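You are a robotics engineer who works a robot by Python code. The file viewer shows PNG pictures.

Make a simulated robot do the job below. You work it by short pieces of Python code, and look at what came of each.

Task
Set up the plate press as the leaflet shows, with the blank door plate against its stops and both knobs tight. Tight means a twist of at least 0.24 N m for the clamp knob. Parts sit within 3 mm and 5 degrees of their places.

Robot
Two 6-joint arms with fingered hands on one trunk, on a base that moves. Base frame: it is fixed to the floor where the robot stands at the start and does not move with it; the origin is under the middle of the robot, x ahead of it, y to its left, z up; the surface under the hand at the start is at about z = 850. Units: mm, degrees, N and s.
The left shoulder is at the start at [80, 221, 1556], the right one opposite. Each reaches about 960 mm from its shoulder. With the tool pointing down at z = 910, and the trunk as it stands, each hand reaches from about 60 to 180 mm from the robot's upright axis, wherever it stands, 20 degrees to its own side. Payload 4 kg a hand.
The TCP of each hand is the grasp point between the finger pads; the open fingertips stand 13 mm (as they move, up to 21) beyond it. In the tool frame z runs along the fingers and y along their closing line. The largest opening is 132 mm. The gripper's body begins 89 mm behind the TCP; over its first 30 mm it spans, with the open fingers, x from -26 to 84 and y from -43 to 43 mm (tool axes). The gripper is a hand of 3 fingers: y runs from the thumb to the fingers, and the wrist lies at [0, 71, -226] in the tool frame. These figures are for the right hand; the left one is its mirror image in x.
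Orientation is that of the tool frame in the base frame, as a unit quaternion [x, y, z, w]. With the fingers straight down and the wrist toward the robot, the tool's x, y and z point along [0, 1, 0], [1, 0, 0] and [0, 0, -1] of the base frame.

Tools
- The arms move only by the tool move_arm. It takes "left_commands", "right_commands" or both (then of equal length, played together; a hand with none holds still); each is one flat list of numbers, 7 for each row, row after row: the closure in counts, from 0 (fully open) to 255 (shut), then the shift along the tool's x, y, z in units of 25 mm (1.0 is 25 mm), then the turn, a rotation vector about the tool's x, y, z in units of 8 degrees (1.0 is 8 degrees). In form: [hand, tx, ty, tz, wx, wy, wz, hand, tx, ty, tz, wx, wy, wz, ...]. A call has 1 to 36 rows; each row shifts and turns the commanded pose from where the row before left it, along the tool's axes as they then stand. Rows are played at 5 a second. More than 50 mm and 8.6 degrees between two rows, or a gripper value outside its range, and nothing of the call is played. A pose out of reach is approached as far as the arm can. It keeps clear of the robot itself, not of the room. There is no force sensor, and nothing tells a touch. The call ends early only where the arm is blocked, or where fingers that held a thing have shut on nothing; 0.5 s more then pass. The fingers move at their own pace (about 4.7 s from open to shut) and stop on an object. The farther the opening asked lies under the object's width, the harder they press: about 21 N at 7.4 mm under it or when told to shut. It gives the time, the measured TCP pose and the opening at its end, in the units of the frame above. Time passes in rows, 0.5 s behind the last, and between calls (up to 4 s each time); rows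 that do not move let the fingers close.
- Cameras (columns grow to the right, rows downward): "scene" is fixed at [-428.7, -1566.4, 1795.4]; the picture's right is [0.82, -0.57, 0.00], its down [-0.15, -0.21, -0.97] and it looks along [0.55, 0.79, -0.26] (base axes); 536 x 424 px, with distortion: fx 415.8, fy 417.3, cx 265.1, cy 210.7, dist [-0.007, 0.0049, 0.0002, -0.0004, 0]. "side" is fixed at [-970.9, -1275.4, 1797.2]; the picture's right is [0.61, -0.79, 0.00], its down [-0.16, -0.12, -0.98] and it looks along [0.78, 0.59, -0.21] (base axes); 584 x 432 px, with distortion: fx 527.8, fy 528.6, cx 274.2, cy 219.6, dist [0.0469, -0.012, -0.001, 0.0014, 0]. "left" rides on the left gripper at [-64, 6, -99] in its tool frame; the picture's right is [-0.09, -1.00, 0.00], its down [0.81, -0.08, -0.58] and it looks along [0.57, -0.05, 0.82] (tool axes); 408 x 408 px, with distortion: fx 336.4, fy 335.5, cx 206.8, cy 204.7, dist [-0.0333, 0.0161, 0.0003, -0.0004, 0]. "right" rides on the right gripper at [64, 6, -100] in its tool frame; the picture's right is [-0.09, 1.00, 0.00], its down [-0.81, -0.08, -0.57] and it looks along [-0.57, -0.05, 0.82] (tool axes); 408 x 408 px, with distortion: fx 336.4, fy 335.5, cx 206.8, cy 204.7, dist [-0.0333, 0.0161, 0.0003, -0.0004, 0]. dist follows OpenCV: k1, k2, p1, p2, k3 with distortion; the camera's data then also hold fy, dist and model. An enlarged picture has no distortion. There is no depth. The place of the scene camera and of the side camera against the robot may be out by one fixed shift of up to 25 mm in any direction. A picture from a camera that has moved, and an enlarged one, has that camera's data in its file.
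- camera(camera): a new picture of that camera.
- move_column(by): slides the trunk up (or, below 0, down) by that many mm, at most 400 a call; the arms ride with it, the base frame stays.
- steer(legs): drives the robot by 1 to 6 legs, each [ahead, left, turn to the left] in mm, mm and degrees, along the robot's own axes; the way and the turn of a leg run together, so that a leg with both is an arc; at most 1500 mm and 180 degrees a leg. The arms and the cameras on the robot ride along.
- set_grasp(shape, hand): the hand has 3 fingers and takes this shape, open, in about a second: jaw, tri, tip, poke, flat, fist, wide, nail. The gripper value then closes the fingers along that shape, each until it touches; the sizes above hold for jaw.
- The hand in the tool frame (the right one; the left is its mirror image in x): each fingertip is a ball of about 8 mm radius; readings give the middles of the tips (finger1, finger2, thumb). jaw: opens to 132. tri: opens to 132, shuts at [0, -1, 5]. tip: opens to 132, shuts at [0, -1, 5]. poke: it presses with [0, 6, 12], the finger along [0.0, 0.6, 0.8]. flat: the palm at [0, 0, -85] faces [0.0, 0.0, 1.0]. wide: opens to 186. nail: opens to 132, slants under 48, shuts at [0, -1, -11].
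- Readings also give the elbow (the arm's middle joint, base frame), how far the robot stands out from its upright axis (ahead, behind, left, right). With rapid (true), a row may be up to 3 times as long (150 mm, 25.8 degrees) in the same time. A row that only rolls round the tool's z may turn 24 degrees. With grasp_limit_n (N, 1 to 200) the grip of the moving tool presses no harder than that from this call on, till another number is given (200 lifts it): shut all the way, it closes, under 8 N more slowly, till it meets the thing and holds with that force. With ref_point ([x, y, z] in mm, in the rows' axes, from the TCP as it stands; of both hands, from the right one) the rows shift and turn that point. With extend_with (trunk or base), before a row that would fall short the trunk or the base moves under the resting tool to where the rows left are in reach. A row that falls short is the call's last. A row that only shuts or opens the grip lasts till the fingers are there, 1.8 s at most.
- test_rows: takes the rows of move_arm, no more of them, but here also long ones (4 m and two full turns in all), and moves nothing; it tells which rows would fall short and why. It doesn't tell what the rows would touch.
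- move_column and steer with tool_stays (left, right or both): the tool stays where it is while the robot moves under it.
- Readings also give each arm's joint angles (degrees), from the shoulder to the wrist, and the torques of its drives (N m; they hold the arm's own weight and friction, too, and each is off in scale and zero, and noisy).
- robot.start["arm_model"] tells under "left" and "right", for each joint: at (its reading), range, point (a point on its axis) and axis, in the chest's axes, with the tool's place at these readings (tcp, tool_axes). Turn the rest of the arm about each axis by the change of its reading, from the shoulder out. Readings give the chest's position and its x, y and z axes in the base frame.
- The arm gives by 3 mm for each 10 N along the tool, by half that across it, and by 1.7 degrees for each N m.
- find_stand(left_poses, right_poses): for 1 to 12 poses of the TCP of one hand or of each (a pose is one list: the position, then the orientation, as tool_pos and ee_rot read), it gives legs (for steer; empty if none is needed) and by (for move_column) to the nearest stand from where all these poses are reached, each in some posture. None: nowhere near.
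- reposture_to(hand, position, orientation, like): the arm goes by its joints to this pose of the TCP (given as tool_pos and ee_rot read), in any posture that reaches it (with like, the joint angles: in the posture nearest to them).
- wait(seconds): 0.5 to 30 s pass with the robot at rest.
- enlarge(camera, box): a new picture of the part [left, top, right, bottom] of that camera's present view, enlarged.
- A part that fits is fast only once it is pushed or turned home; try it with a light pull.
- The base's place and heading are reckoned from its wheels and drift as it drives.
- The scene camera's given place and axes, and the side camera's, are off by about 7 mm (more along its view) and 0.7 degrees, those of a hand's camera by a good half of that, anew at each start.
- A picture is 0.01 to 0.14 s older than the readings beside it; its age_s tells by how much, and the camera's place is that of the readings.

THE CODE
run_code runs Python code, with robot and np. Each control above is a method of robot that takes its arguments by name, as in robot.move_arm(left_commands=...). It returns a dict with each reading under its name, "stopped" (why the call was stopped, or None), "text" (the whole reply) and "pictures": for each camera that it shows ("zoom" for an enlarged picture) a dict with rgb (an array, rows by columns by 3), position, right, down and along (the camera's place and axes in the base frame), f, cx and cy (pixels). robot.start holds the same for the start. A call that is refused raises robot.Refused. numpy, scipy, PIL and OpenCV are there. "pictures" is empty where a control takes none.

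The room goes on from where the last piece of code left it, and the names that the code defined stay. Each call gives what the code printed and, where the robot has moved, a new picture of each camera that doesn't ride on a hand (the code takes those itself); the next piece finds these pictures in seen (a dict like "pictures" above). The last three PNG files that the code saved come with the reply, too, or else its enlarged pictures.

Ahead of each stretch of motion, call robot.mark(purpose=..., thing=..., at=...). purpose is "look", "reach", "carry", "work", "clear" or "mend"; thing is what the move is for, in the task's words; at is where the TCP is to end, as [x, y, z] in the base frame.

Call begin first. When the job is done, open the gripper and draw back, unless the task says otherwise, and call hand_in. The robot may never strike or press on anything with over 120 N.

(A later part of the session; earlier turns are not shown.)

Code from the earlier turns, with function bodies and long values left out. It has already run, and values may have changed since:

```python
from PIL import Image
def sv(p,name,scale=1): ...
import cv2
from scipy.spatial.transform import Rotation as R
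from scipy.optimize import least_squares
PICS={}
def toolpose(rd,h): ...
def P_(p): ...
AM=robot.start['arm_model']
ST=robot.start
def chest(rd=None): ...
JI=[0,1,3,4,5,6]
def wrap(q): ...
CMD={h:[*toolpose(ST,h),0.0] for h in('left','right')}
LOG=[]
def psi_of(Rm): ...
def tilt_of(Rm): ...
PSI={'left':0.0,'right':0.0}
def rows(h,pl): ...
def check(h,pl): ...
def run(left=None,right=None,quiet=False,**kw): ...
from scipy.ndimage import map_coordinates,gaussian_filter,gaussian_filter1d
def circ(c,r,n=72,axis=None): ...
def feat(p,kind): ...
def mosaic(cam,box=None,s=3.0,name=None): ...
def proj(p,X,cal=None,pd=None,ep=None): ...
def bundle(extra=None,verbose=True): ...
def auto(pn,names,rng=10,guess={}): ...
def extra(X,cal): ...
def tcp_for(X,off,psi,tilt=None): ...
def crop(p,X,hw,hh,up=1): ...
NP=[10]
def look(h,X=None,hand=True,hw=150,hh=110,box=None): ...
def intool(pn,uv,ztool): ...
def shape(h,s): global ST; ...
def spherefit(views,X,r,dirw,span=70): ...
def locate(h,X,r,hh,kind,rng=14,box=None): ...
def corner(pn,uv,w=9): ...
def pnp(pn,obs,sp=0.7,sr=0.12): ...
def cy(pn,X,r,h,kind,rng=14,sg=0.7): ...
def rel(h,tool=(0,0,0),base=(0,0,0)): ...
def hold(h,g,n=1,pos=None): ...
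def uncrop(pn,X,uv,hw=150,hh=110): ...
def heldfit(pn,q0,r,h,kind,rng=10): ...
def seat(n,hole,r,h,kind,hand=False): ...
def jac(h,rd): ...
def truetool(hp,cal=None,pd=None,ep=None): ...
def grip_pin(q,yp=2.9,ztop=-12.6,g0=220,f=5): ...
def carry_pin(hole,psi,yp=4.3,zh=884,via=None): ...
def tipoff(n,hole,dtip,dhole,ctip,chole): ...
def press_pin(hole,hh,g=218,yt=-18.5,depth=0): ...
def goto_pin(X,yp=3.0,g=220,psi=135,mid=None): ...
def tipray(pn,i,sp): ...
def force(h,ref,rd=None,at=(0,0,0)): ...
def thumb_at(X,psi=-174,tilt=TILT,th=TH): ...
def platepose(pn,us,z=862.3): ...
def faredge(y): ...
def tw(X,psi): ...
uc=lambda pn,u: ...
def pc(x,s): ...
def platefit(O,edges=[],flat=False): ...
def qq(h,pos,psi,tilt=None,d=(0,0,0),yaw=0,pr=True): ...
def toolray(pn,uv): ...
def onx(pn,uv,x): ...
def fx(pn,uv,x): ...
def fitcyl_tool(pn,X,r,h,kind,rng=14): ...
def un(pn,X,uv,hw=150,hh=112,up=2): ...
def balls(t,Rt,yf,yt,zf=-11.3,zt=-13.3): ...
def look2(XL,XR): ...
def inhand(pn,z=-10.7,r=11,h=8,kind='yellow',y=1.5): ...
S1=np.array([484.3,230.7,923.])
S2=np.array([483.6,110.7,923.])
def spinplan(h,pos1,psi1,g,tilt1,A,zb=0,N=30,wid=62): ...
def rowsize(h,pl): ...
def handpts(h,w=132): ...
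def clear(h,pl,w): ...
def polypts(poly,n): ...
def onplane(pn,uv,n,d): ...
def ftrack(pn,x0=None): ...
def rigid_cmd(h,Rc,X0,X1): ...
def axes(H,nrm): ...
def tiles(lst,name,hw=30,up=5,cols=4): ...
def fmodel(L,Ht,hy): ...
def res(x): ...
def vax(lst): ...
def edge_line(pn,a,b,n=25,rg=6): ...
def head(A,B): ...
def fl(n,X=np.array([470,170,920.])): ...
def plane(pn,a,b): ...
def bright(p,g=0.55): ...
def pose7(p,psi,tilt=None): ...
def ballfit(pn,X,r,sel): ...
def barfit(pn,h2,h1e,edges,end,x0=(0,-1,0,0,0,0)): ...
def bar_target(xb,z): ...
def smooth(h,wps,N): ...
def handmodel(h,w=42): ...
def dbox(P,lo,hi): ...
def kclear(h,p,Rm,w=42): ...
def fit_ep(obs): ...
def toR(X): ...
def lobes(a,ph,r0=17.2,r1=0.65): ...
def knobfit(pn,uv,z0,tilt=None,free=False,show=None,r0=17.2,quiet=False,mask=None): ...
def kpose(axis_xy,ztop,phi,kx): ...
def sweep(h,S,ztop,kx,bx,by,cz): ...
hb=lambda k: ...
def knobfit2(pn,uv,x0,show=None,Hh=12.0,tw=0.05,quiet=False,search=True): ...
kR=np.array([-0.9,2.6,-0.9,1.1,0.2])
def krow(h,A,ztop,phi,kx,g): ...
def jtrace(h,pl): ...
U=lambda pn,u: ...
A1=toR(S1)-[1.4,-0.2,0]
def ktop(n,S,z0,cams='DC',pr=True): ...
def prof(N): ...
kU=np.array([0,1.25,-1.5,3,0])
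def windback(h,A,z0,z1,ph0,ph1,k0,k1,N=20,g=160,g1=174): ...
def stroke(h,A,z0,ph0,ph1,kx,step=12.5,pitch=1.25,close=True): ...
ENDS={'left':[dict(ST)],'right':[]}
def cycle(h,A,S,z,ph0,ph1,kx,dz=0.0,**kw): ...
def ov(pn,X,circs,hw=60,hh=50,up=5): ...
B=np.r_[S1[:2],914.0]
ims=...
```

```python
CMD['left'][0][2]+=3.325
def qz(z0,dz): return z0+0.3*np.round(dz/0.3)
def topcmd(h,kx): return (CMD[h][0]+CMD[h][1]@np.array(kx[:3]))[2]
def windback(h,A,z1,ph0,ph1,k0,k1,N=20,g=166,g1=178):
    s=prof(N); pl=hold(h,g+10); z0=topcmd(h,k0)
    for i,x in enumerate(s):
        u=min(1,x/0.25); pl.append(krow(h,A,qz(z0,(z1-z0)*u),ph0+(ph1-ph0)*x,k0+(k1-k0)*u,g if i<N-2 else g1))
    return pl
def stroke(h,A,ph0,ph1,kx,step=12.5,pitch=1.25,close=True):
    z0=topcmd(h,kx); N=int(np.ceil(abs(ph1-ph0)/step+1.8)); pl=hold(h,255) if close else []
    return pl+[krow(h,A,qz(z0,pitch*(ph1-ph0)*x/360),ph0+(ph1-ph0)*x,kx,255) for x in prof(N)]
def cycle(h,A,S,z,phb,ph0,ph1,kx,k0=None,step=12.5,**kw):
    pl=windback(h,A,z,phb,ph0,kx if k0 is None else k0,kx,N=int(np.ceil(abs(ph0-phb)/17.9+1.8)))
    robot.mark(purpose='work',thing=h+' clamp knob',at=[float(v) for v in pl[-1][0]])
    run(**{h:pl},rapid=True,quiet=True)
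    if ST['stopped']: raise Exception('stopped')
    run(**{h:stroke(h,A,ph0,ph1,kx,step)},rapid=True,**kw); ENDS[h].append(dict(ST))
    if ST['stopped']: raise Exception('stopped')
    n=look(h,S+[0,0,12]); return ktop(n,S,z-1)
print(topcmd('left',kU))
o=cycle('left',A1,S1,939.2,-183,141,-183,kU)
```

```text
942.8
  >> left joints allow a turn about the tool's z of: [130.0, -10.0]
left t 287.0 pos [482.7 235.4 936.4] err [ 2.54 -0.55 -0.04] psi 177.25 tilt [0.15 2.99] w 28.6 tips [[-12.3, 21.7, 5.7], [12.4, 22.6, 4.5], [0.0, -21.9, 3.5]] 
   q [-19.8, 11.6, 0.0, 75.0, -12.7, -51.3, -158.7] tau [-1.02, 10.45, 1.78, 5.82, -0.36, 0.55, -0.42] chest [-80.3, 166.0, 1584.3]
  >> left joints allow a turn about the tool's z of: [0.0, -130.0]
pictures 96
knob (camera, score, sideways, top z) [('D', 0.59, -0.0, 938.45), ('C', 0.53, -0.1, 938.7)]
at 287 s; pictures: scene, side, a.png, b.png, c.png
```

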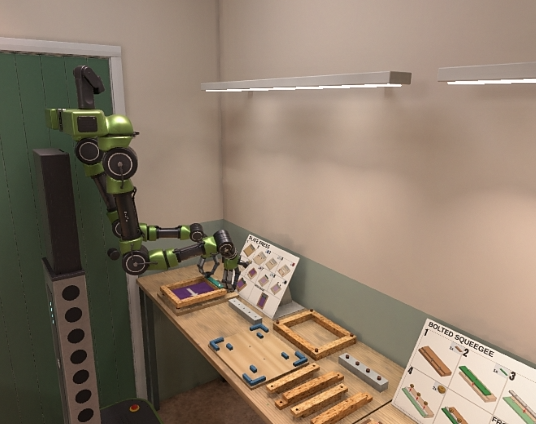

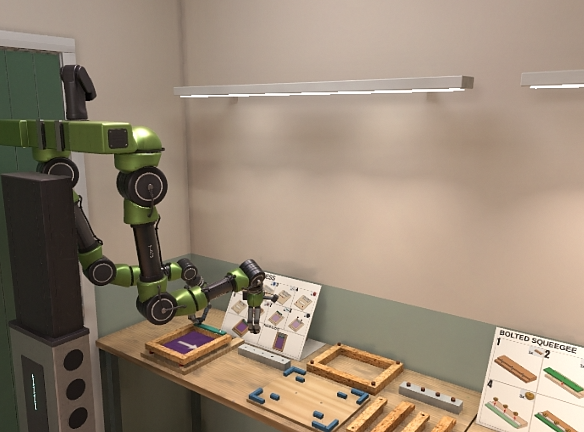

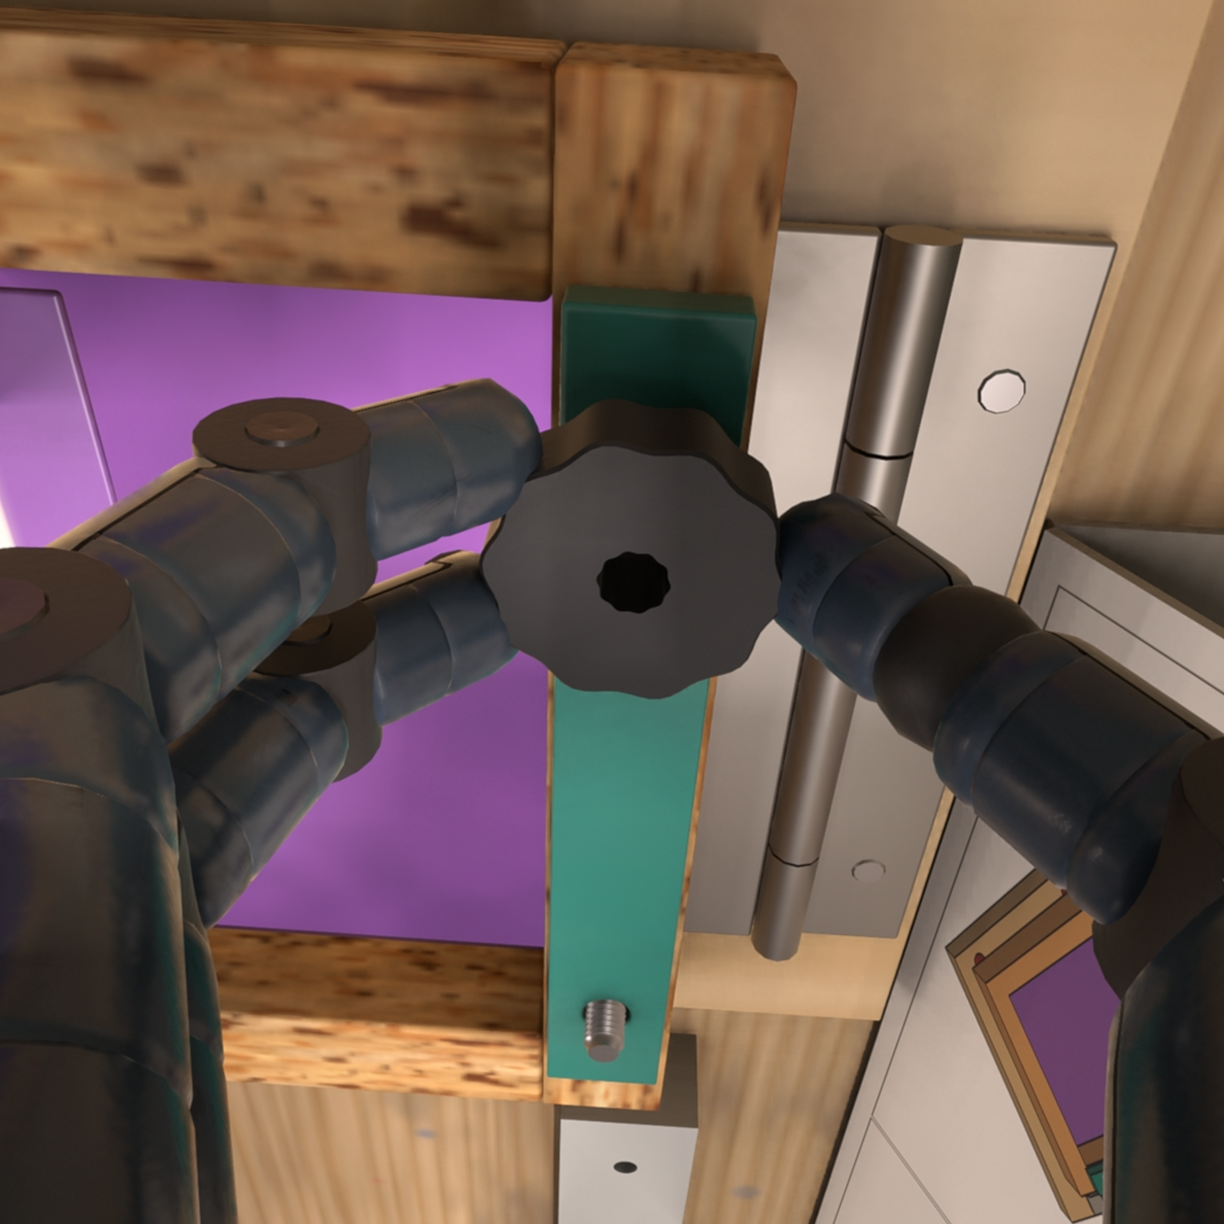

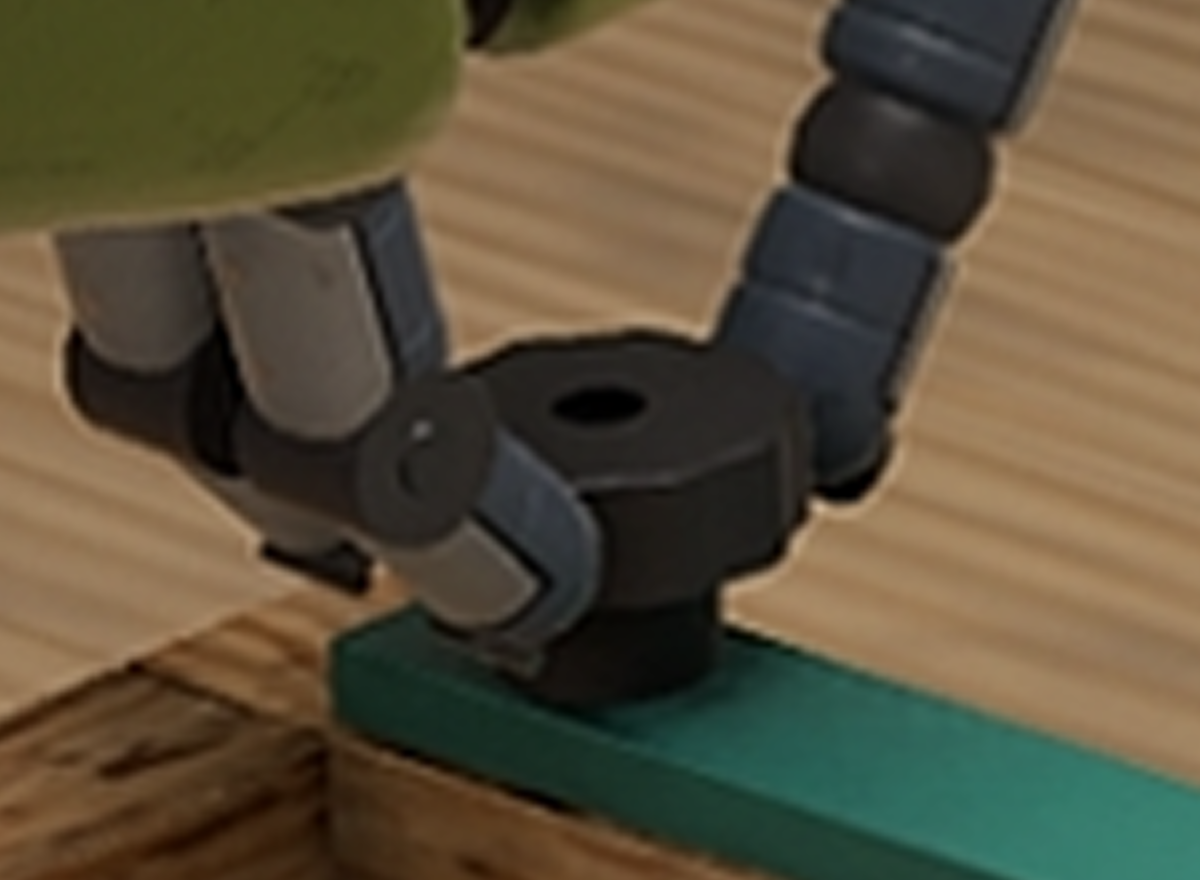

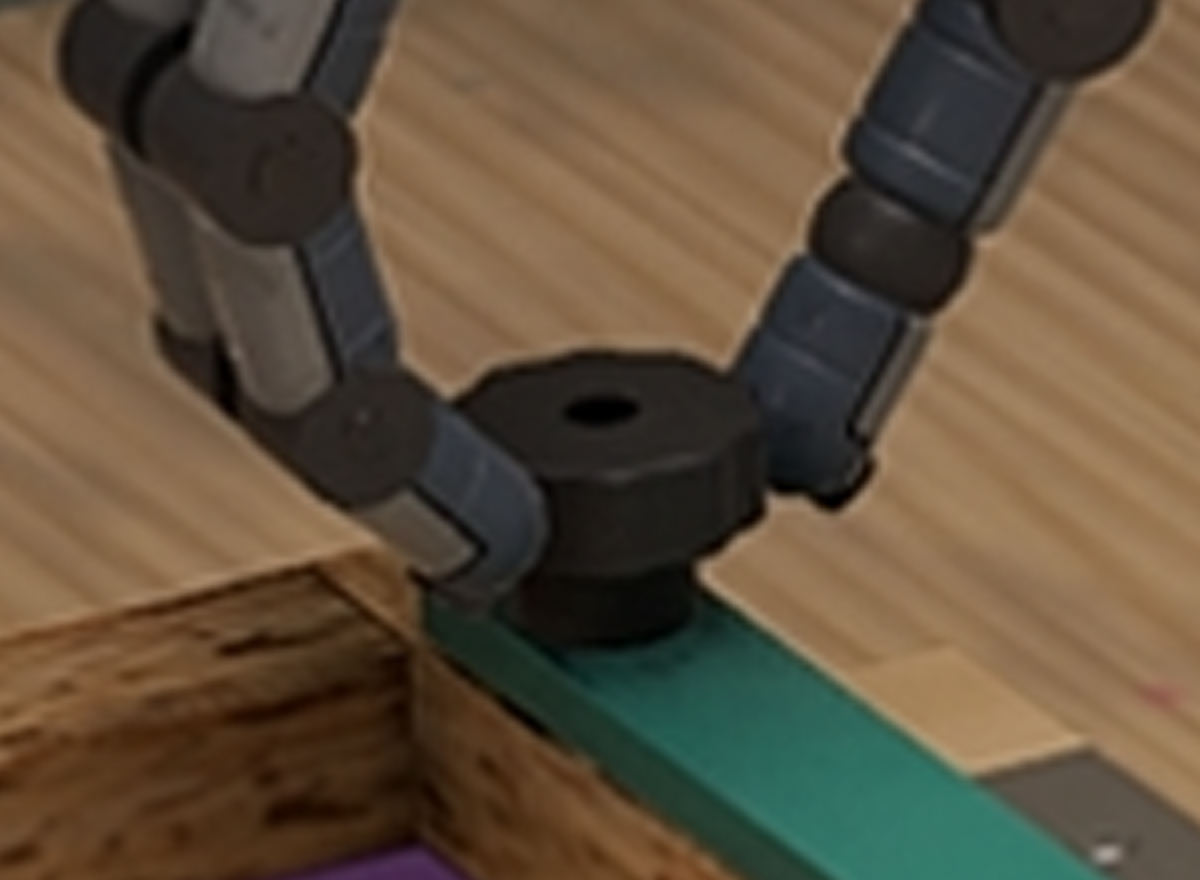

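```python
from scipy import ndimage as ndi
def holeuv(pn,u0=(638,578)):
    g=gaussian_filter(PICS[pn]['rgb'].astype(float).mean(2),2); x0,y0=int(u0[0])-70,int(u0[1])-70; w=g[y0:y0+140,x0:x0+140]
    th=(np.percentile(w,3)+np.median(w))/2; lab,k=ndi.label(w<th); i=np.argmax(ndi.sum(w<th,lab,range(1,k+1)))+1; c=ndi.center_of_mass(lab==i); return (x0+c[1],y0+c[0])
def kphase(n,kx,show=None):
    uv=holeuv(f'H{n}'); x=knobfit2(f'H{n}',uv,np.r_[kx,0],tw=2,quiet=True,show=show); print(n,'hole',np.round(uv,1),'knob',x.round(2)); return x
for n in range(92,97): kphase(n,kU)
J=jac('left',ST); Rt=toolpose(ST,'left')[1]
print('j6 axis in tool',Rt.T@J[5,3:],'lever',Rt.T@J[5,:3]*1000)
print(J.round(3))
# gravity regressor
def greg(h,rd):
    q=np.array(rd[h+'_joint angles']); m=AM[h]; Rm_=np.eye(3); t=np.zeros(3); A=[];P=[];RR=[]; C=chest(rd)[1]; g=C.T@[0,0,9.81]
    for i in JI:
        a=np.array(m['axis'][i]); a=a/np.linalg.norm(a); pp=np.array(m['point'][i]); A.append(Rm_@a)
        Ri=R.from_rotvec(a*np.radians(q[i]-m['at'][i])).as_matrix(); t=t+Rm_@(pp-Ri@pp); Rm_=Rm_@Ri; RR.append(Rm_)
    Y=np.zeros((6,18))
    for j in range(6):
        for l in range(j,6): Y[j,3*l:3*l+3]=np.cross(g,A[j])@RR[l]
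    return Y
for h in('left','right'):
    D=[]; sg=np.zeros(6); prev=None
    for L in LOG:
        if h+'_joint angles' not in L: continue
        q=np.array(L[h+'_joint angles'])[JI]
        if prev is not None: d=q-prev; sg=np.where(np.abs(d)>1.0,np.sign(d),sg)
        prev=q; D.append((greg(h,L),sg.copy(),np.array(L[h+'_joint torques'])[JI]))
    for j in (3,4,5):
        X=np.array([np.r_[d[0][j,3*j:],d[1][j],1] for d in D]); y=np.array([d[2][j] for d in D])
        sol=least_squares(lambda b:np.r_[X@b-y,b*0.01],np.zeros(X.shape[1]),loss='soft_l1',f_scale=0.05); r=(X@sol.x-y)
        print(h,j,len(y),'fric',sol.x[-2].round(3),'off',sol.x[-1].round(3),'mad',(1.48*np.median(np.abs(r))).round(3),'last',(-r[-10:]).round(2))
```

```text
92 hole [640.2 573. ] knob [-0.92  0.68 -2.15  2.98 -0.06 25.8 ]
93 hole [633.2 575.9] knob [-1.16  1.5  -3.09  3.   -0.08 24.37]
94 hole [637.8 572.7] knob [-0.86  0.91 -1.82  2.99 -0.09 22.78]
95 hole [638.1 565.6] knob [-1.16  0.84 -0.77  3.   -0.09 21.45]
96 hole [633.5 582.2] knob [-0.81  1.43 -3.87  2.99 -0.09 19.62]
j6 axis in tool [-0.    0.65 -0.76] lever [90.85  0.16  0.05]
[[ 0.15  0.49  0.   -0.   -0.    1.  ]
 [ 0.61 -0.21  0.51 -0.33 -0.94 -0.  ]
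 [ 0.27 -0.1   0.4  -0.33 -0.94 -0.  ]
 [-0.07 -0.21 -0.02 -0.94  0.33  0.06]
 [ 0.21 -0.09  0.06 -0.34 -0.92 -0.22]
 [-0.01 -0.09 -0.   -0.6   0.03  0.8 ]]
left 3 107 fric 0.018 off 0.449 mad 0.065 last [ 0.02 -0.12 -0.09 -0.33 -0.03 -0.12  0.13 -0.36  0.13 -0.15]
left 4 107 fric 0.024 off 0.222 mad 0.11 last [ 0.04 -0.74  0.13  0.21  0.01  0.22 -0.08 -0.02  0.15  0.19]
left 5 107 fric 0.012 off -0.4 mad 0.062 last [ 0.05 -0.19 -0.01 -0.18 -0.   -0.09  0.07 -0.15 -0.05 -0.15]
right 3 107 fric -0.041 off 0.132 mad 0.05 last [ 0.02  0.03  0.02  0.01  0.01 -0.02  0.03  0.01  0.06  0.  ]
right 4 107 fric -0.005 off 0.318 mad 0.051 last [ 0.01 -0.02 -0.01 -0.01  0.   -0.03  0.    0.02 -0.01 -0.  ]
right 5 107 fric 0.009 off -0.018 mad 0.027 last [-0.04 -0.01 -0.01 -0.02 -0.    0.   -0.02 -0.01  0.    0.  ]
at 287 s; pictures: none, as the robot has not moved
```

```python
GM={}
for h in('left','right'):
    D=[]; prev=None
    for L in LOG:
        if h+'_joint angles' not in L or (h=='left' and L['time']>233 and L['left_gripper_width']<32): continue
        D.append((greg(h,L),np.array(L[h+'_joint torques'])[JI]))
    GM[h]=[]
    for j in range(6):
        X=np.array([np.r_[d[0][j],1] for d in D]); y=np.array([d[1][j] for d in D]); fs=[.4,.6,.3,.06,.06,.03][j]
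        sol=least_squares(lambda b:np.r_[X@b-y,b*0.01],np.zeros(19),loss='soft_l1',f_scale=fs); r=X@sol.x-y
        GM[h].append((sol.x,max(fs,1.48*np.median(np.abs(r)))))
    print(h,[round(g[1],3) for g in GM[h]])
def twist(h,rd=None,pr=True):
    rd=rd or ST; Y=greg(h,rd); r=np.array(rd[h+'_joint torques'])[JI]-[np.r_[Y[j],1]@GM[h][j][0] for j in range(6)]; w=1/np.array([g[1] for g in GM[h]])
    Aa=np.vstack([jac(h,rd)*w[:,None],np.diag([.05,.05,.05,8,8,0])]); W=np.linalg.lstsq(Aa,np.r_[r*w,np.zeros(6)],rcond=None)[0]; sd=np.sqrt(np.linalg.inv(Aa.T@Aa)[5,5])
    if pr: print('t',rd['time'],'hand on knob: F',W[:3].round(1),'clockwise twist %.2f +- %.2f'%(-W[5],sd))
    return -W[5]
for L in LOG[-10:]: twist('left',L)
o=cycle('left',A1,S1,938.9,-183,143,10,kU,step=11,grasp_limit_n=200)
twist('left'); kphase(NP[0],kU)
```

```text
left [0.4, 0.6, np.float64(0.443), np.float64(0.064), np.float64(0.11), np.float64(0.063)]
right [0.4, 0.6, np.float64(0.305), 0.06, 0.06, 0.03]
t 230.1 hand on knob: F [ 0.3 -0.3 -0.4] clockwise twist -0.04 +- 0.08
t 234.2 hand on knob: F [-2.8  2.6  0.8] clockwise twist 0.07 +- 0.10
t 239.9 hand on knob: F [ 0.3 -1.  -1. ] clockwise twist -0.02 +- 0.09
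t 247.3 hand on knob: F [0.7 1.7 2.9] clockwise twist 0.09 +- 0.09
t 252.9 hand on knob: F [-0.2 -0.7 -0.9] clockwise twist 0.01 +- 0.09
t 260.2 hand on knob: F [0.6 1.  3.1] clockwise twist 0.07 +- 0.09
t 265.8 hand on knob: F [-0.9  0.5  2. ] clockwise twist -0.02 +- 0.09
t 273.4 hand on knob: F [-0.5  1.4  4.7] clockwise twist 0.02 +- 0.09
t 279.8 hand on knob: F [ 0.9 -0.6 -1. ] clockwise twist 0.08 +- 0.09
t 287.0 hand on knob: F [1.3 1.1 0.4] clockwise twist 0.13 +- 0.09
  >> left joints allow a turn about the tool's z of: [130.0, -10.0]
left t 297.1 pos [478.5 235.5 938. ] err [ 0.66 -0.31  1.26] psi 10.96 tilt [ 0.44 -2.89] w 28.2 tips [[-12.9, 21.2, 5.3], [11.5, 20.4, 4.9], [-0.3, -22.2, 3.9]] 
   q [-15.1, 33.0, 0.0, 42.4, 16.0, -108.8, 26.1] tau [-2.64, 16.04, 1.51, 4.96, -0.34, -0.19, -0.72] chest [-80.4, 165.9, 1584.3]
  >> left joints allow a turn about the tool's z of: [200.0, -140.0]
pictures 97
knob (camera, score, sideways, top z) [('D', 0.55, 0.1, 938.05), ('C', 0.52, -0.2, 938.4)]
t 297.1 hand on knob: F [3.3 0.4 1.8] clockwise twist 0.69 +- 0.08
97 hole [632.8 564.5] knob [-2.25  1.61 -2.34  2.98 -0.08  7.52]
at 297 s; pictures: scene, side, a.png, b.png, c.png
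```

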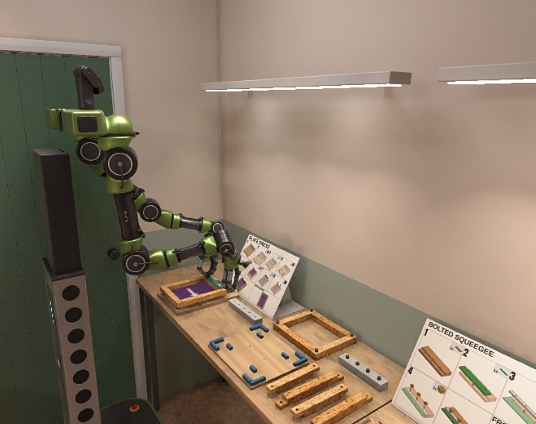

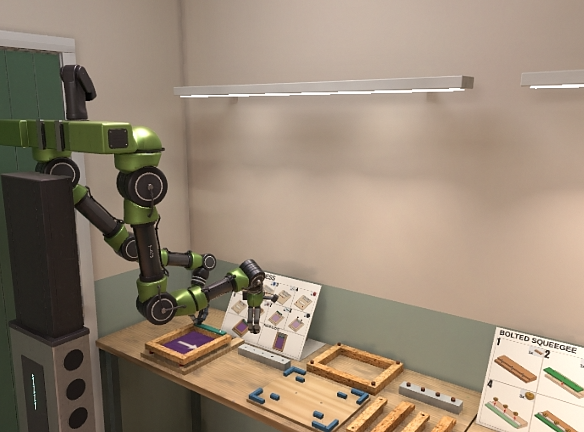

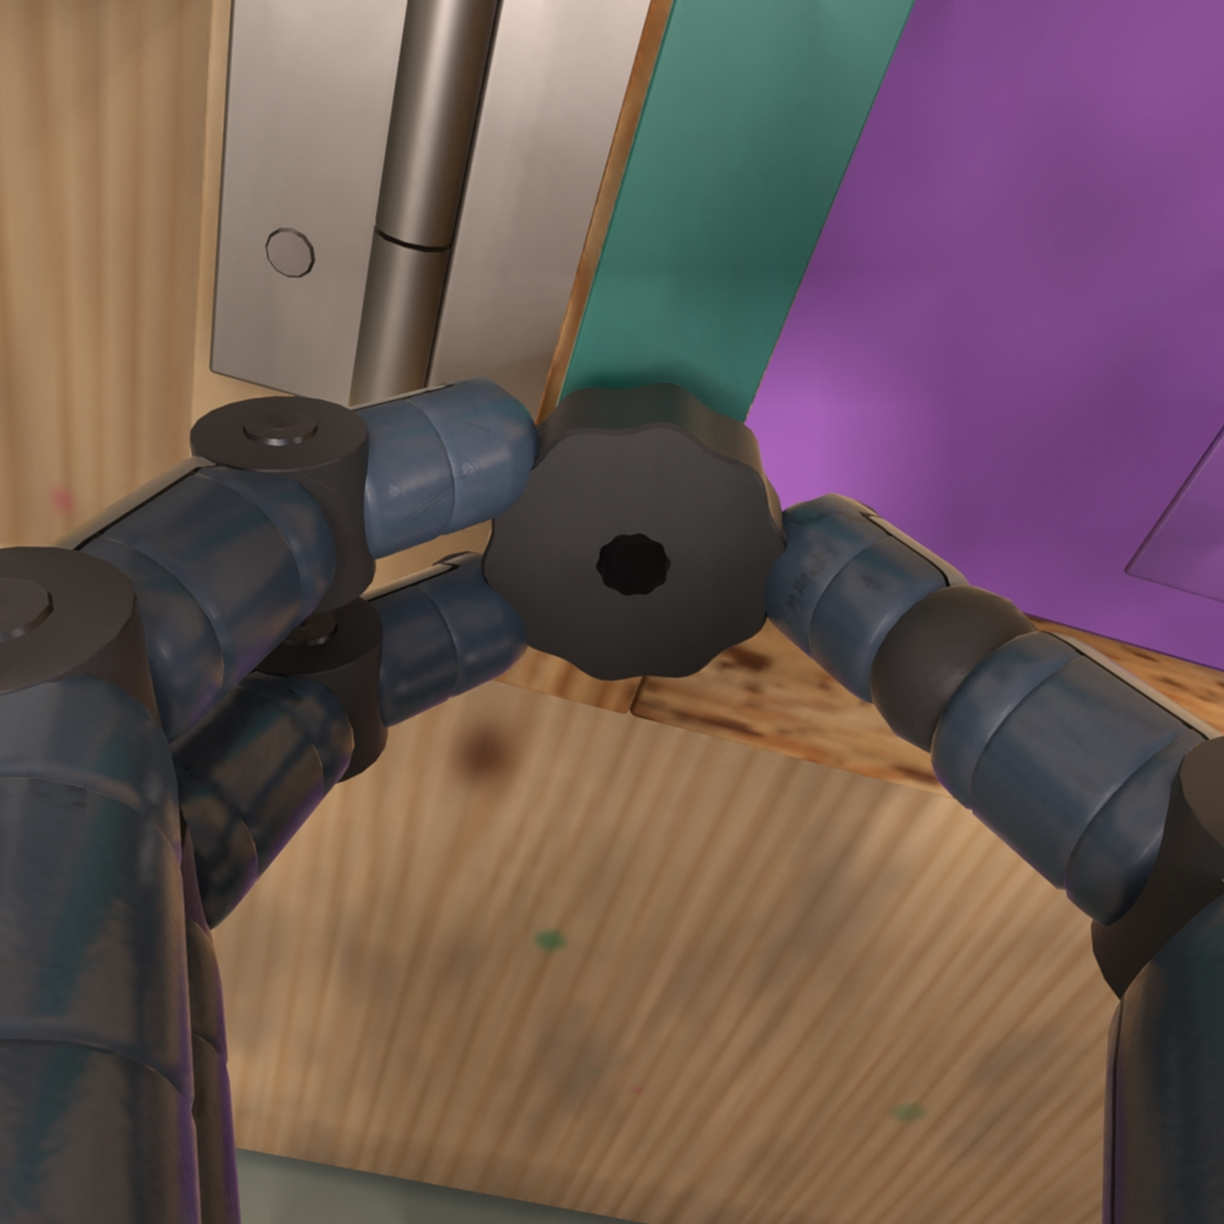

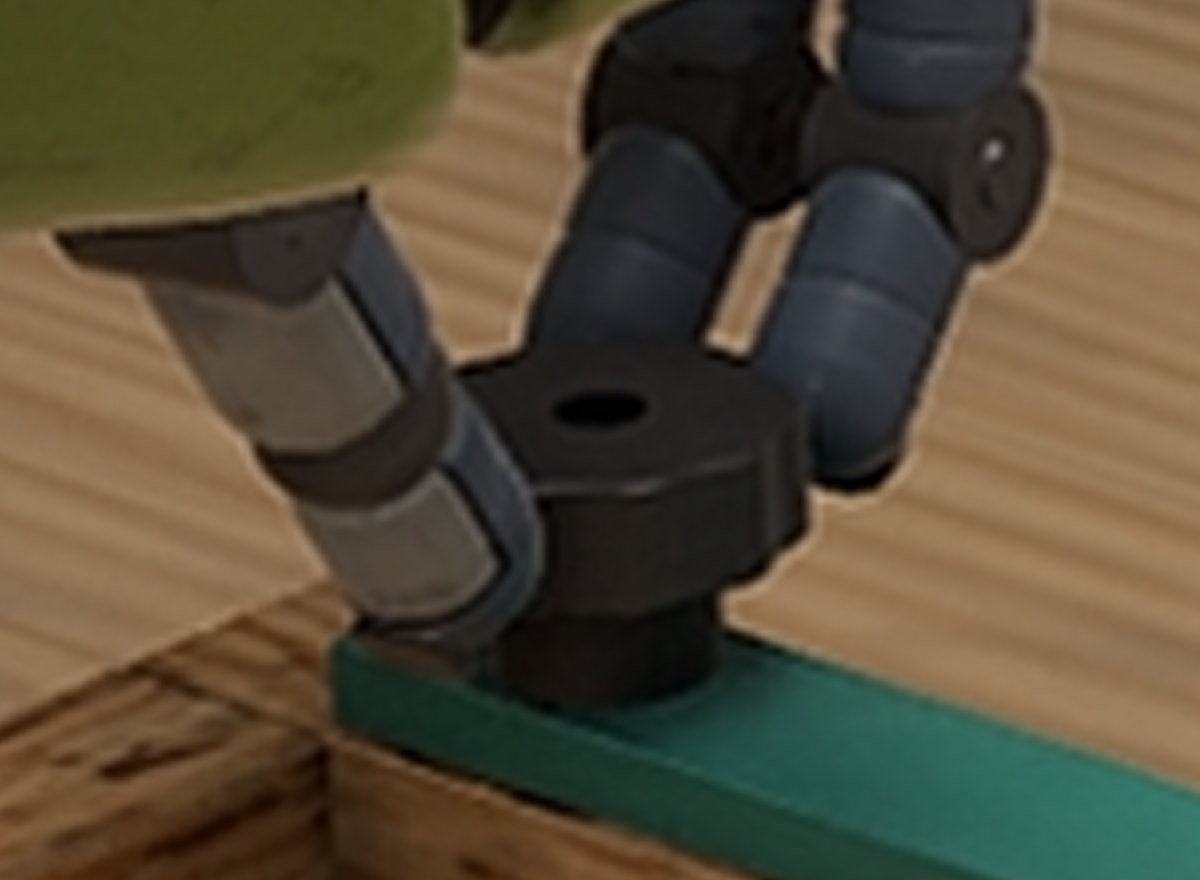

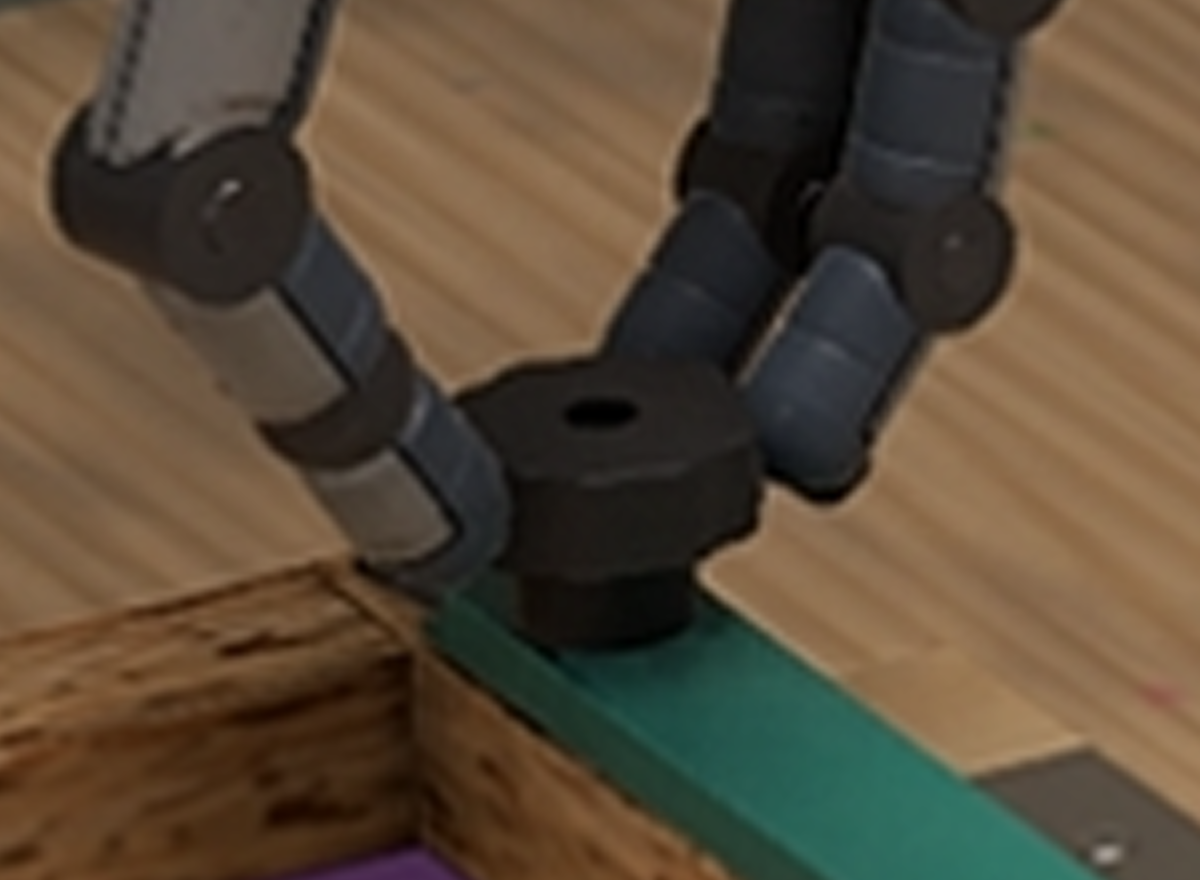

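```python
LPARK=np.array([395,375,1045.])
robot.mark(purpose='clear',thing='left clamp knob',at=LPARK.tolist())
run(left=hold('left',160)); twist('left')
n=look('left',S1+[0,0,12]); ktop(n,S1,938); kphase(n,kU)
A2=toR(S2)-[1.8,-0.7,0]
PSI['right']+=360
sv(mosaic('right',s=3,name='Hr98'),'c.png'); uv=holeuv('Hr98'); print(uv); knobfit2('Hr98',uv,np.r_[kR,0])
pR,RR=kpose(A2,951.5,170,kR)
plR=smooth('right',[(pR+[-6,-22,32],175,255),(pR,170+wrap(psi_of(RR)-170),255,tilt_of(RR))],15)
for kx in (kR,np.array([0,1.5,-1.5,3,0])):
    Q=jtrace('right',plR+[krow('right',A2,940,ph,kx,255) for ph in np.arange(192,-157,-12)])[15:]; print('j5min',Q[:,4].min().round(1),'elbow min',Q[:,2].min().round(1),'j6',Q[:2,5].round(),Q[-3:,5].round(),Q[:,6].min())
qq('left',LPARK,35,[0,0,0]); qq('left',LPARK,35,[5,-10,0]); qq('left',LPARK,10,[5,-15,0]); qq('left',LPARK,70,[5,-10,0])
```

```text
left t 298.3 pos [480.6 236.6 937.5] err [2.76 0.79 0.76] psi 10.07 tilt [ 0.34 -2.98] w 49.2 tips [[-11.6, 31.8, 6.0], [11.9, 32.0, 4.2], [-0.2, -34.1, 3.6]] 
   q [-15.2, 33.4, 0.0, 41.7, 15.5, -108.7, 25.4] tau [-2.45, 14.3, 1.25, 4.19, 0.14, -0.68, -0.24] chest [-78.7, 166.5, 1584.7]
  >> left joints allow a turn about the tool's z of: [200.0, -140.0]
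t 298.3 hand on knob: F [0.3 0.1 2.2] clockwise twist 0.06 +- 0.08
pictures 98
knob (camera, score, sideways, top z) [('D', 0.57, 0.1, 938.25), ('C', 0.53, -0.0, 938.5)]
98 hole [645.6 571.6] knob [-1.5   0.05 -2.57  2.99 -0.06  6.46]
(np.float64(637.5587820693544), np.float64(585.8105441217931))
Hr98 knob [-1.02  2.29 -1.2   0.87  0.25 19.75] inl 115 base [ 408.85 -138.51 1023.58]
j5min -109.3 elbow min 31.9 j6 [191. 209.] [499. 515. 533.] 1.0
j5min -109.8 elbow min 36.8 j6 [191. 208.] [500. 516. 533.] 1.0
left [ 395.  375. 1045.] 35 [0, 0, 0] (0, 0, 0) q [   3   12   91   29 -135   47] margin -20 elbow [ 112.  396. 1227.] wrist [ 453.  416. 1271.]
left [ 395.  375. 1045.] 35 [5, -10, 0] (0, 0, 0) q [   0    6  100   22 -129   44] margin -13 elbow [  74.  390. 1217.] wrist [ 413.  395. 1280.]
left [ 395.  375. 1045.] 10 [5, -15, 0] (0, 0, 0) q [  -3    5  102    5 -132   16] margin -16 elbow [  67.  385. 1215.] wrist [ 404.  367. 1281.]
left [ 395.  375. 1045.] 70 [5, -10, 0] (0, 0, 0) q [   4    2  106   34 -112   74] margin 3 elbow [  42.  393. 1211.] wrist [ 379.  421. 1276.]
at 298 s; pictures: scene, side, a.png, b.png, c.png
```

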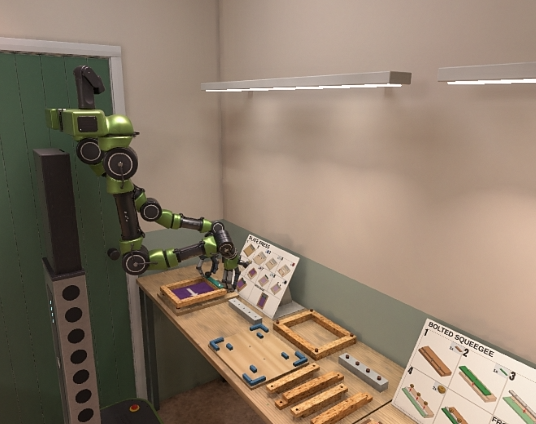

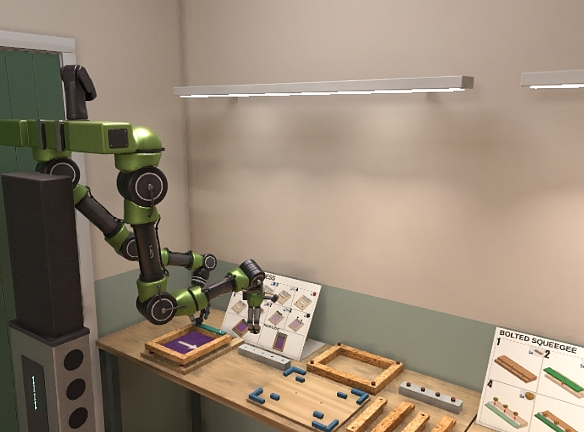

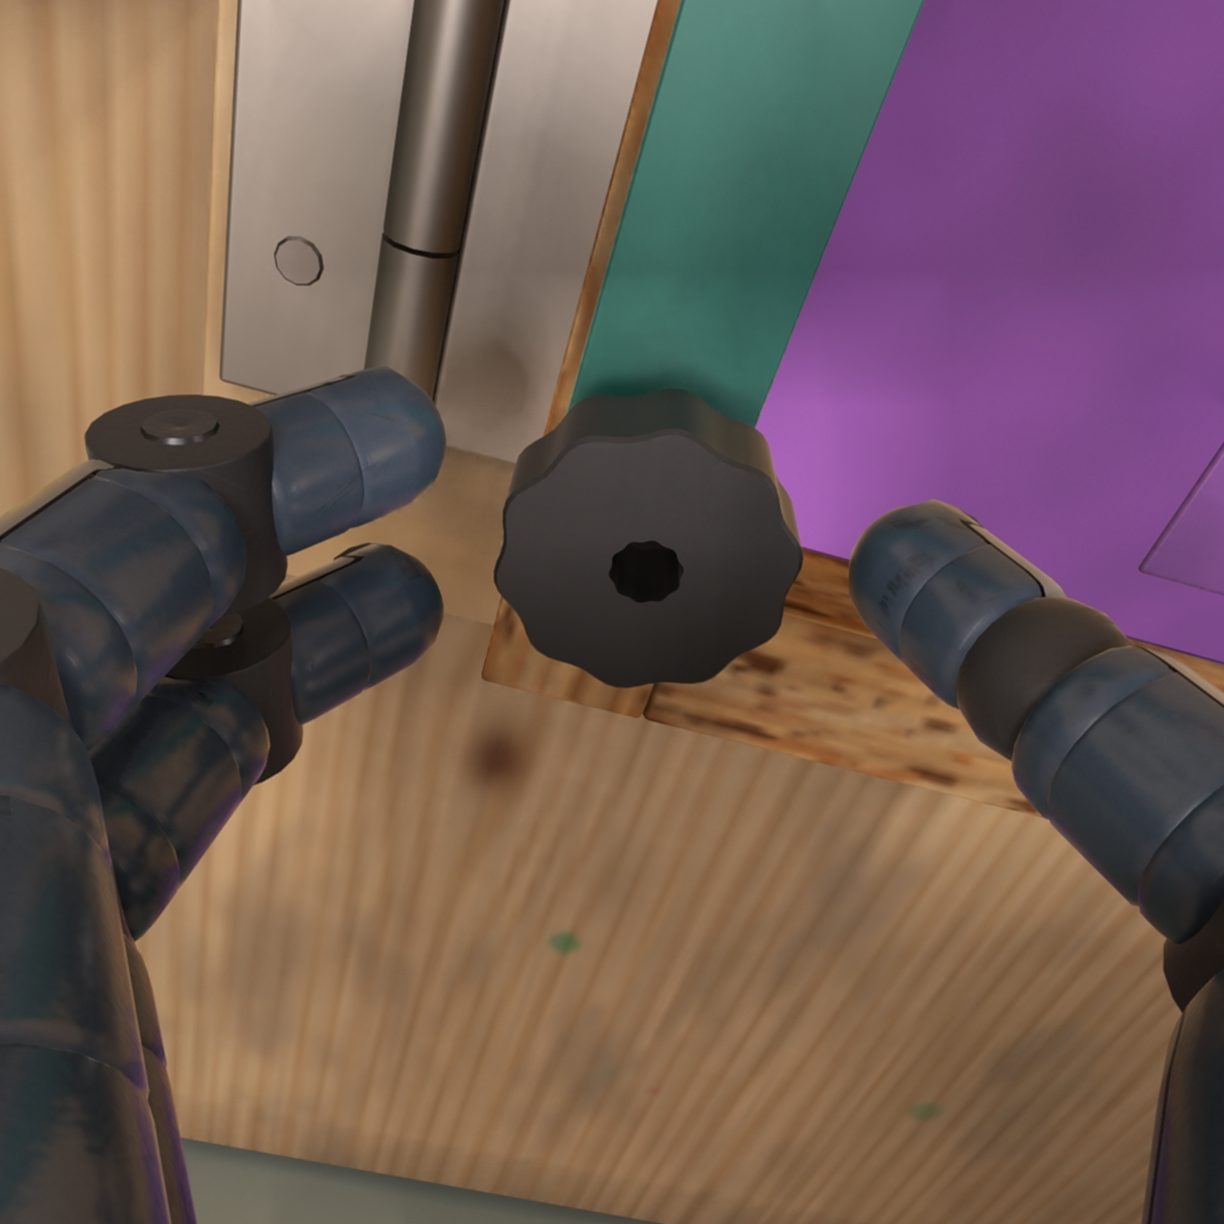

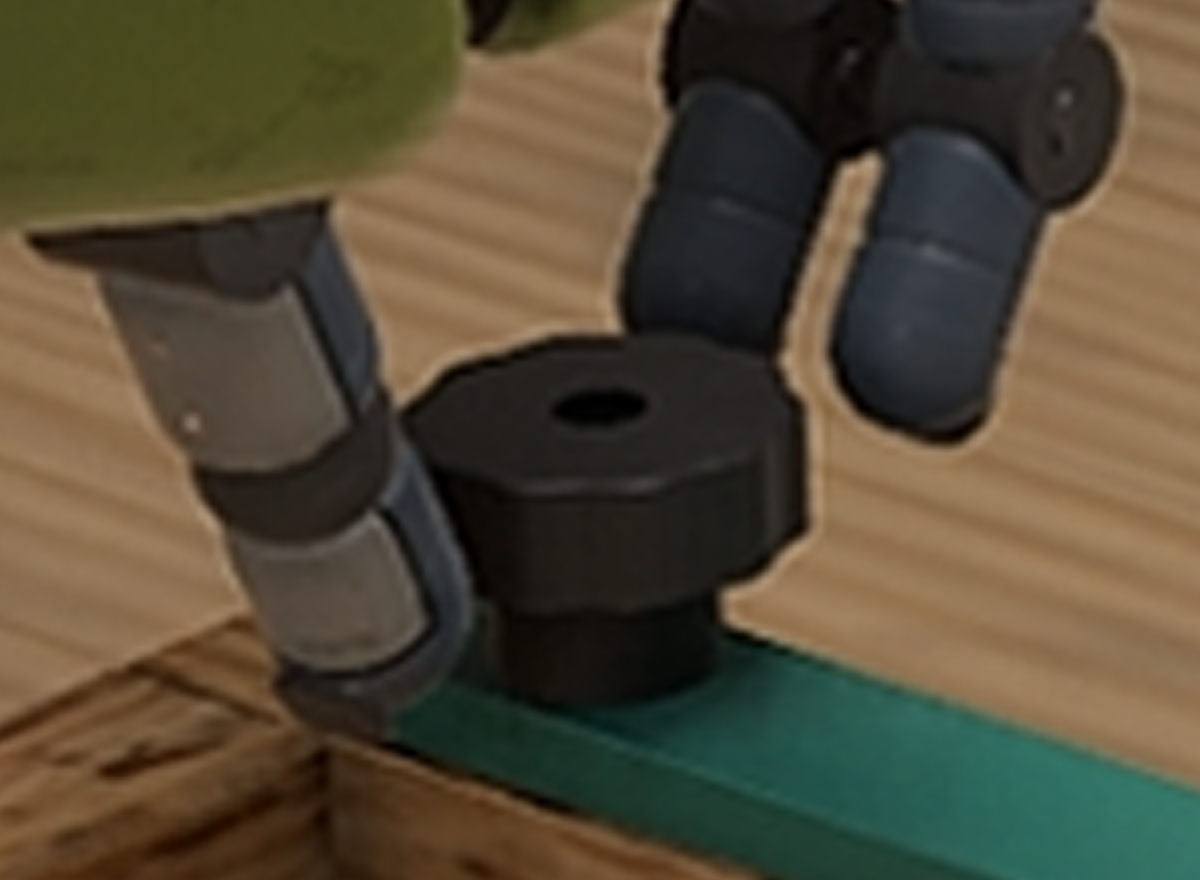

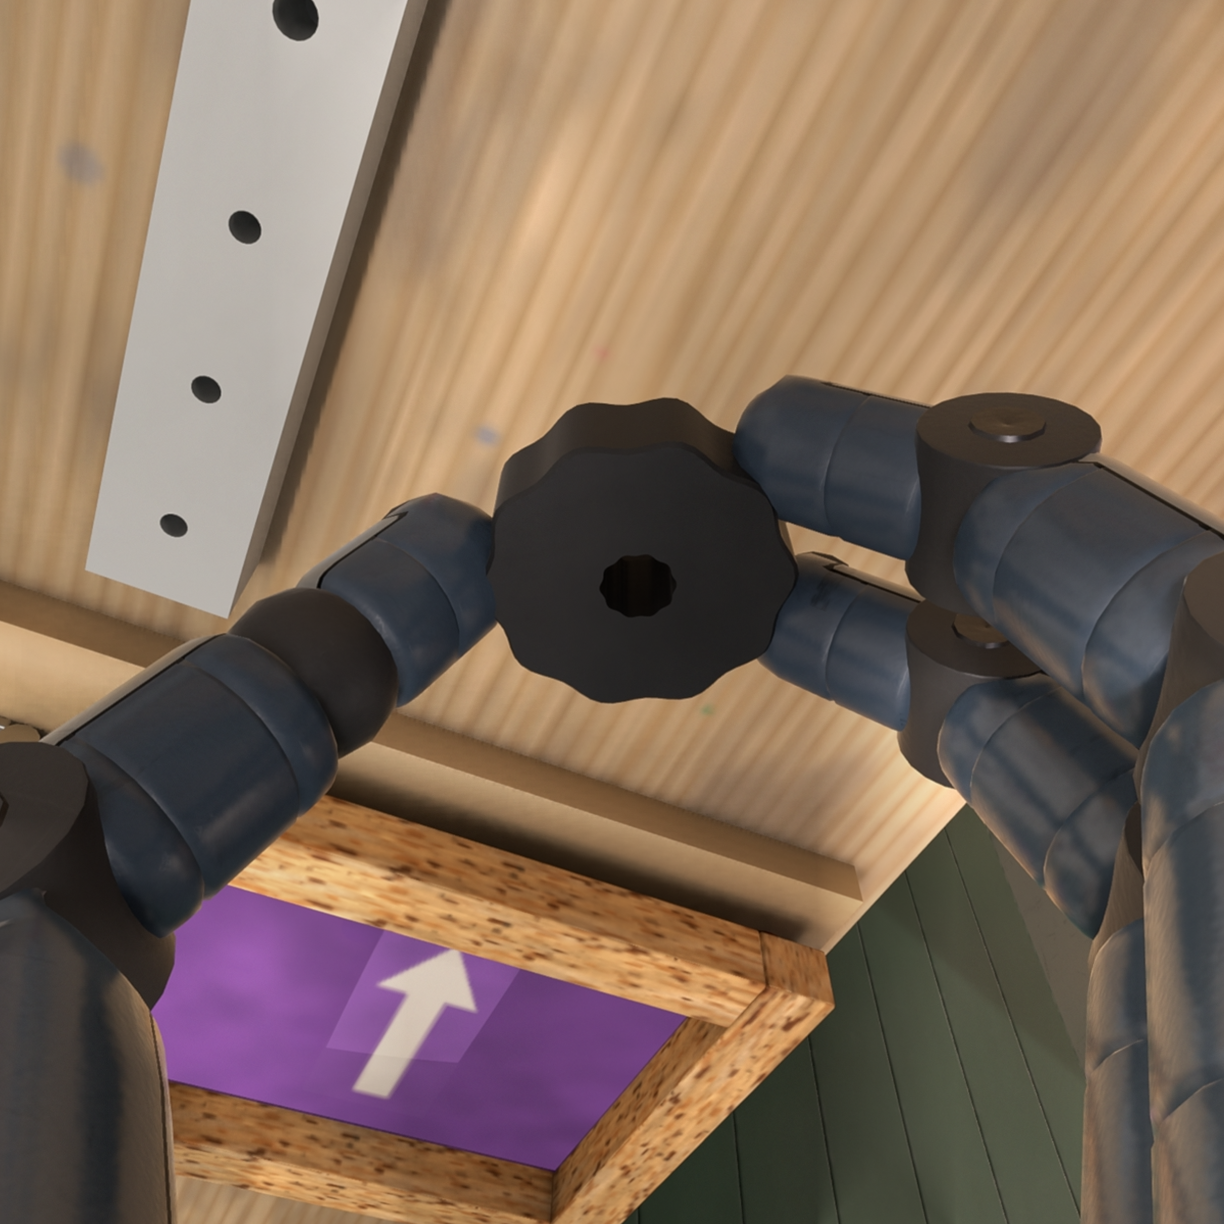

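```python
kR=np.array([-0.95,2.4,-1.1,1.0,0.2])
p0=CMD['left'][0]; LPARK=np.array([440,385,1030.])
plL=smooth('left',[(p0+[0,1,28],17,150,[1.5,-8,0]),(p0+[-8,50,62],42,140,[3,-13,0]),(LPARK,80,130,[3,-10,0])],14)
check('left',plL); print(rowsize('left',plL))
pR,RR=kpose(A2,951.5,170,kR)
plR=hold('right',255,3)+smooth('right',[(pR+[-6,-22,32],175,255),(pR,170+wrap(psi_of(RR)-170),255,tilt_of(RR))],15)
check('right',plR); print(rowsize('right',plR))
for a,b in zip(plL+[plL[-1]]*4,plR): print(a[0].round(),round(a[3]),b[0].round(),round(b[3]))
print(robot.test_rows(left_commands=rows('left',plL+[plL[-1]]*4),right_commands=rows('right',plR))['text'])
```

```text
left rows 14 margins [ 6  4  3  4  4  5  6  7  9 10 10 11 11 12] q end [   6.9     6.47    0.     96.63   37.36 -103.42   78.17]
every row is in reach
(np.float64(19.93664212975521), np.float64(7.442036651984843))
right rows 18 margins [ 39  39  39  39  37  32  27  20  12   3  -7 -16 -25 -34 -40 -45 -47 -49] q end [-22.75  11.71   0.    76.5  -24.22 -56.53 221.01]
right hand would fall short: row 11, 12, 13, 14, 15, 16, 17 (row 11: joint 6 at its end (1 is at the shoulder); short by 16.0 mm and 3.0 degrees; another posture of the arm reaches the last pose; with extend_with the robot looks for a place from which the rows are in reach)
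(np.float64(26.730452019463335), np.float64(4.1609969463123315))
[478. 236. 943.] 11 [ 409. -134. 1022.] 210
[478. 236. 954.] 14 [ 409. -134. 1022.] 210
[478. 237. 966.] 18 [ 409. -134. 1022.] 210
[477. 243. 976.] 23 [ 411. -128. 1022.] 210
[475. 255. 985.] 29 [ 414. -118. 1022.] 208
[472. 273. 993.] 36 [ 419. -102. 1022.] 206
[ 469.  290. 1001.] 44 [ 424.  -84. 1021.] 204
[ 465.  307. 1008.] 51 [ 430.  -62. 1020.] 201
[ 460.  326. 1015.] 59 [ 438.  -37. 1017.] 197
[ 454.  343. 1020.] 65 [ 445.  -12. 1014.] 193
[ 449.  358. 1024.] 71 [ 452.   13. 1009.] 189
[ 445.  371. 1027.] 75 [ 460.   38. 1003.] 185
[ 442.  380. 1029.] 78 [466.  62. 996.] 181
[ 440.  385. 1030.] 80 [472.  82. 987.] 177
[ 440.  385. 1030.] 80 [476.  98. 978.] 174
[ 440.  385. 1030.] 80 [479. 107. 965.] 172
[ 440.  385. 1030.] 80 [480. 112. 956.] 171
[ 440.  385. 1030.] 80 [481. 115. 950.] 170
right hand would fall short: row 11, 12, 13, 14, 15, 16, 17 (row 11: joint 6 at its end (1 is at the shoulder); short by 17.0 mm and 3.0 degrees; another posture of the arm reaches the last pose; with extend_with the robot looks for a place from which the rows are in reach)
left fingertips at the last pose, as now bent (base frame): [[460.0, 415.0, 1031.0], [437.0, 419.0, 1027.0], [437.0, 352.0, 1024.0]]
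right fingertips at the last pose, as now bent (base frame): [[459.0, 107.0, 947.0], [462.0, 131.0, 946.0], [503.0, 111.0, 947.0]]
at 298 s; pictures: scene, side
```

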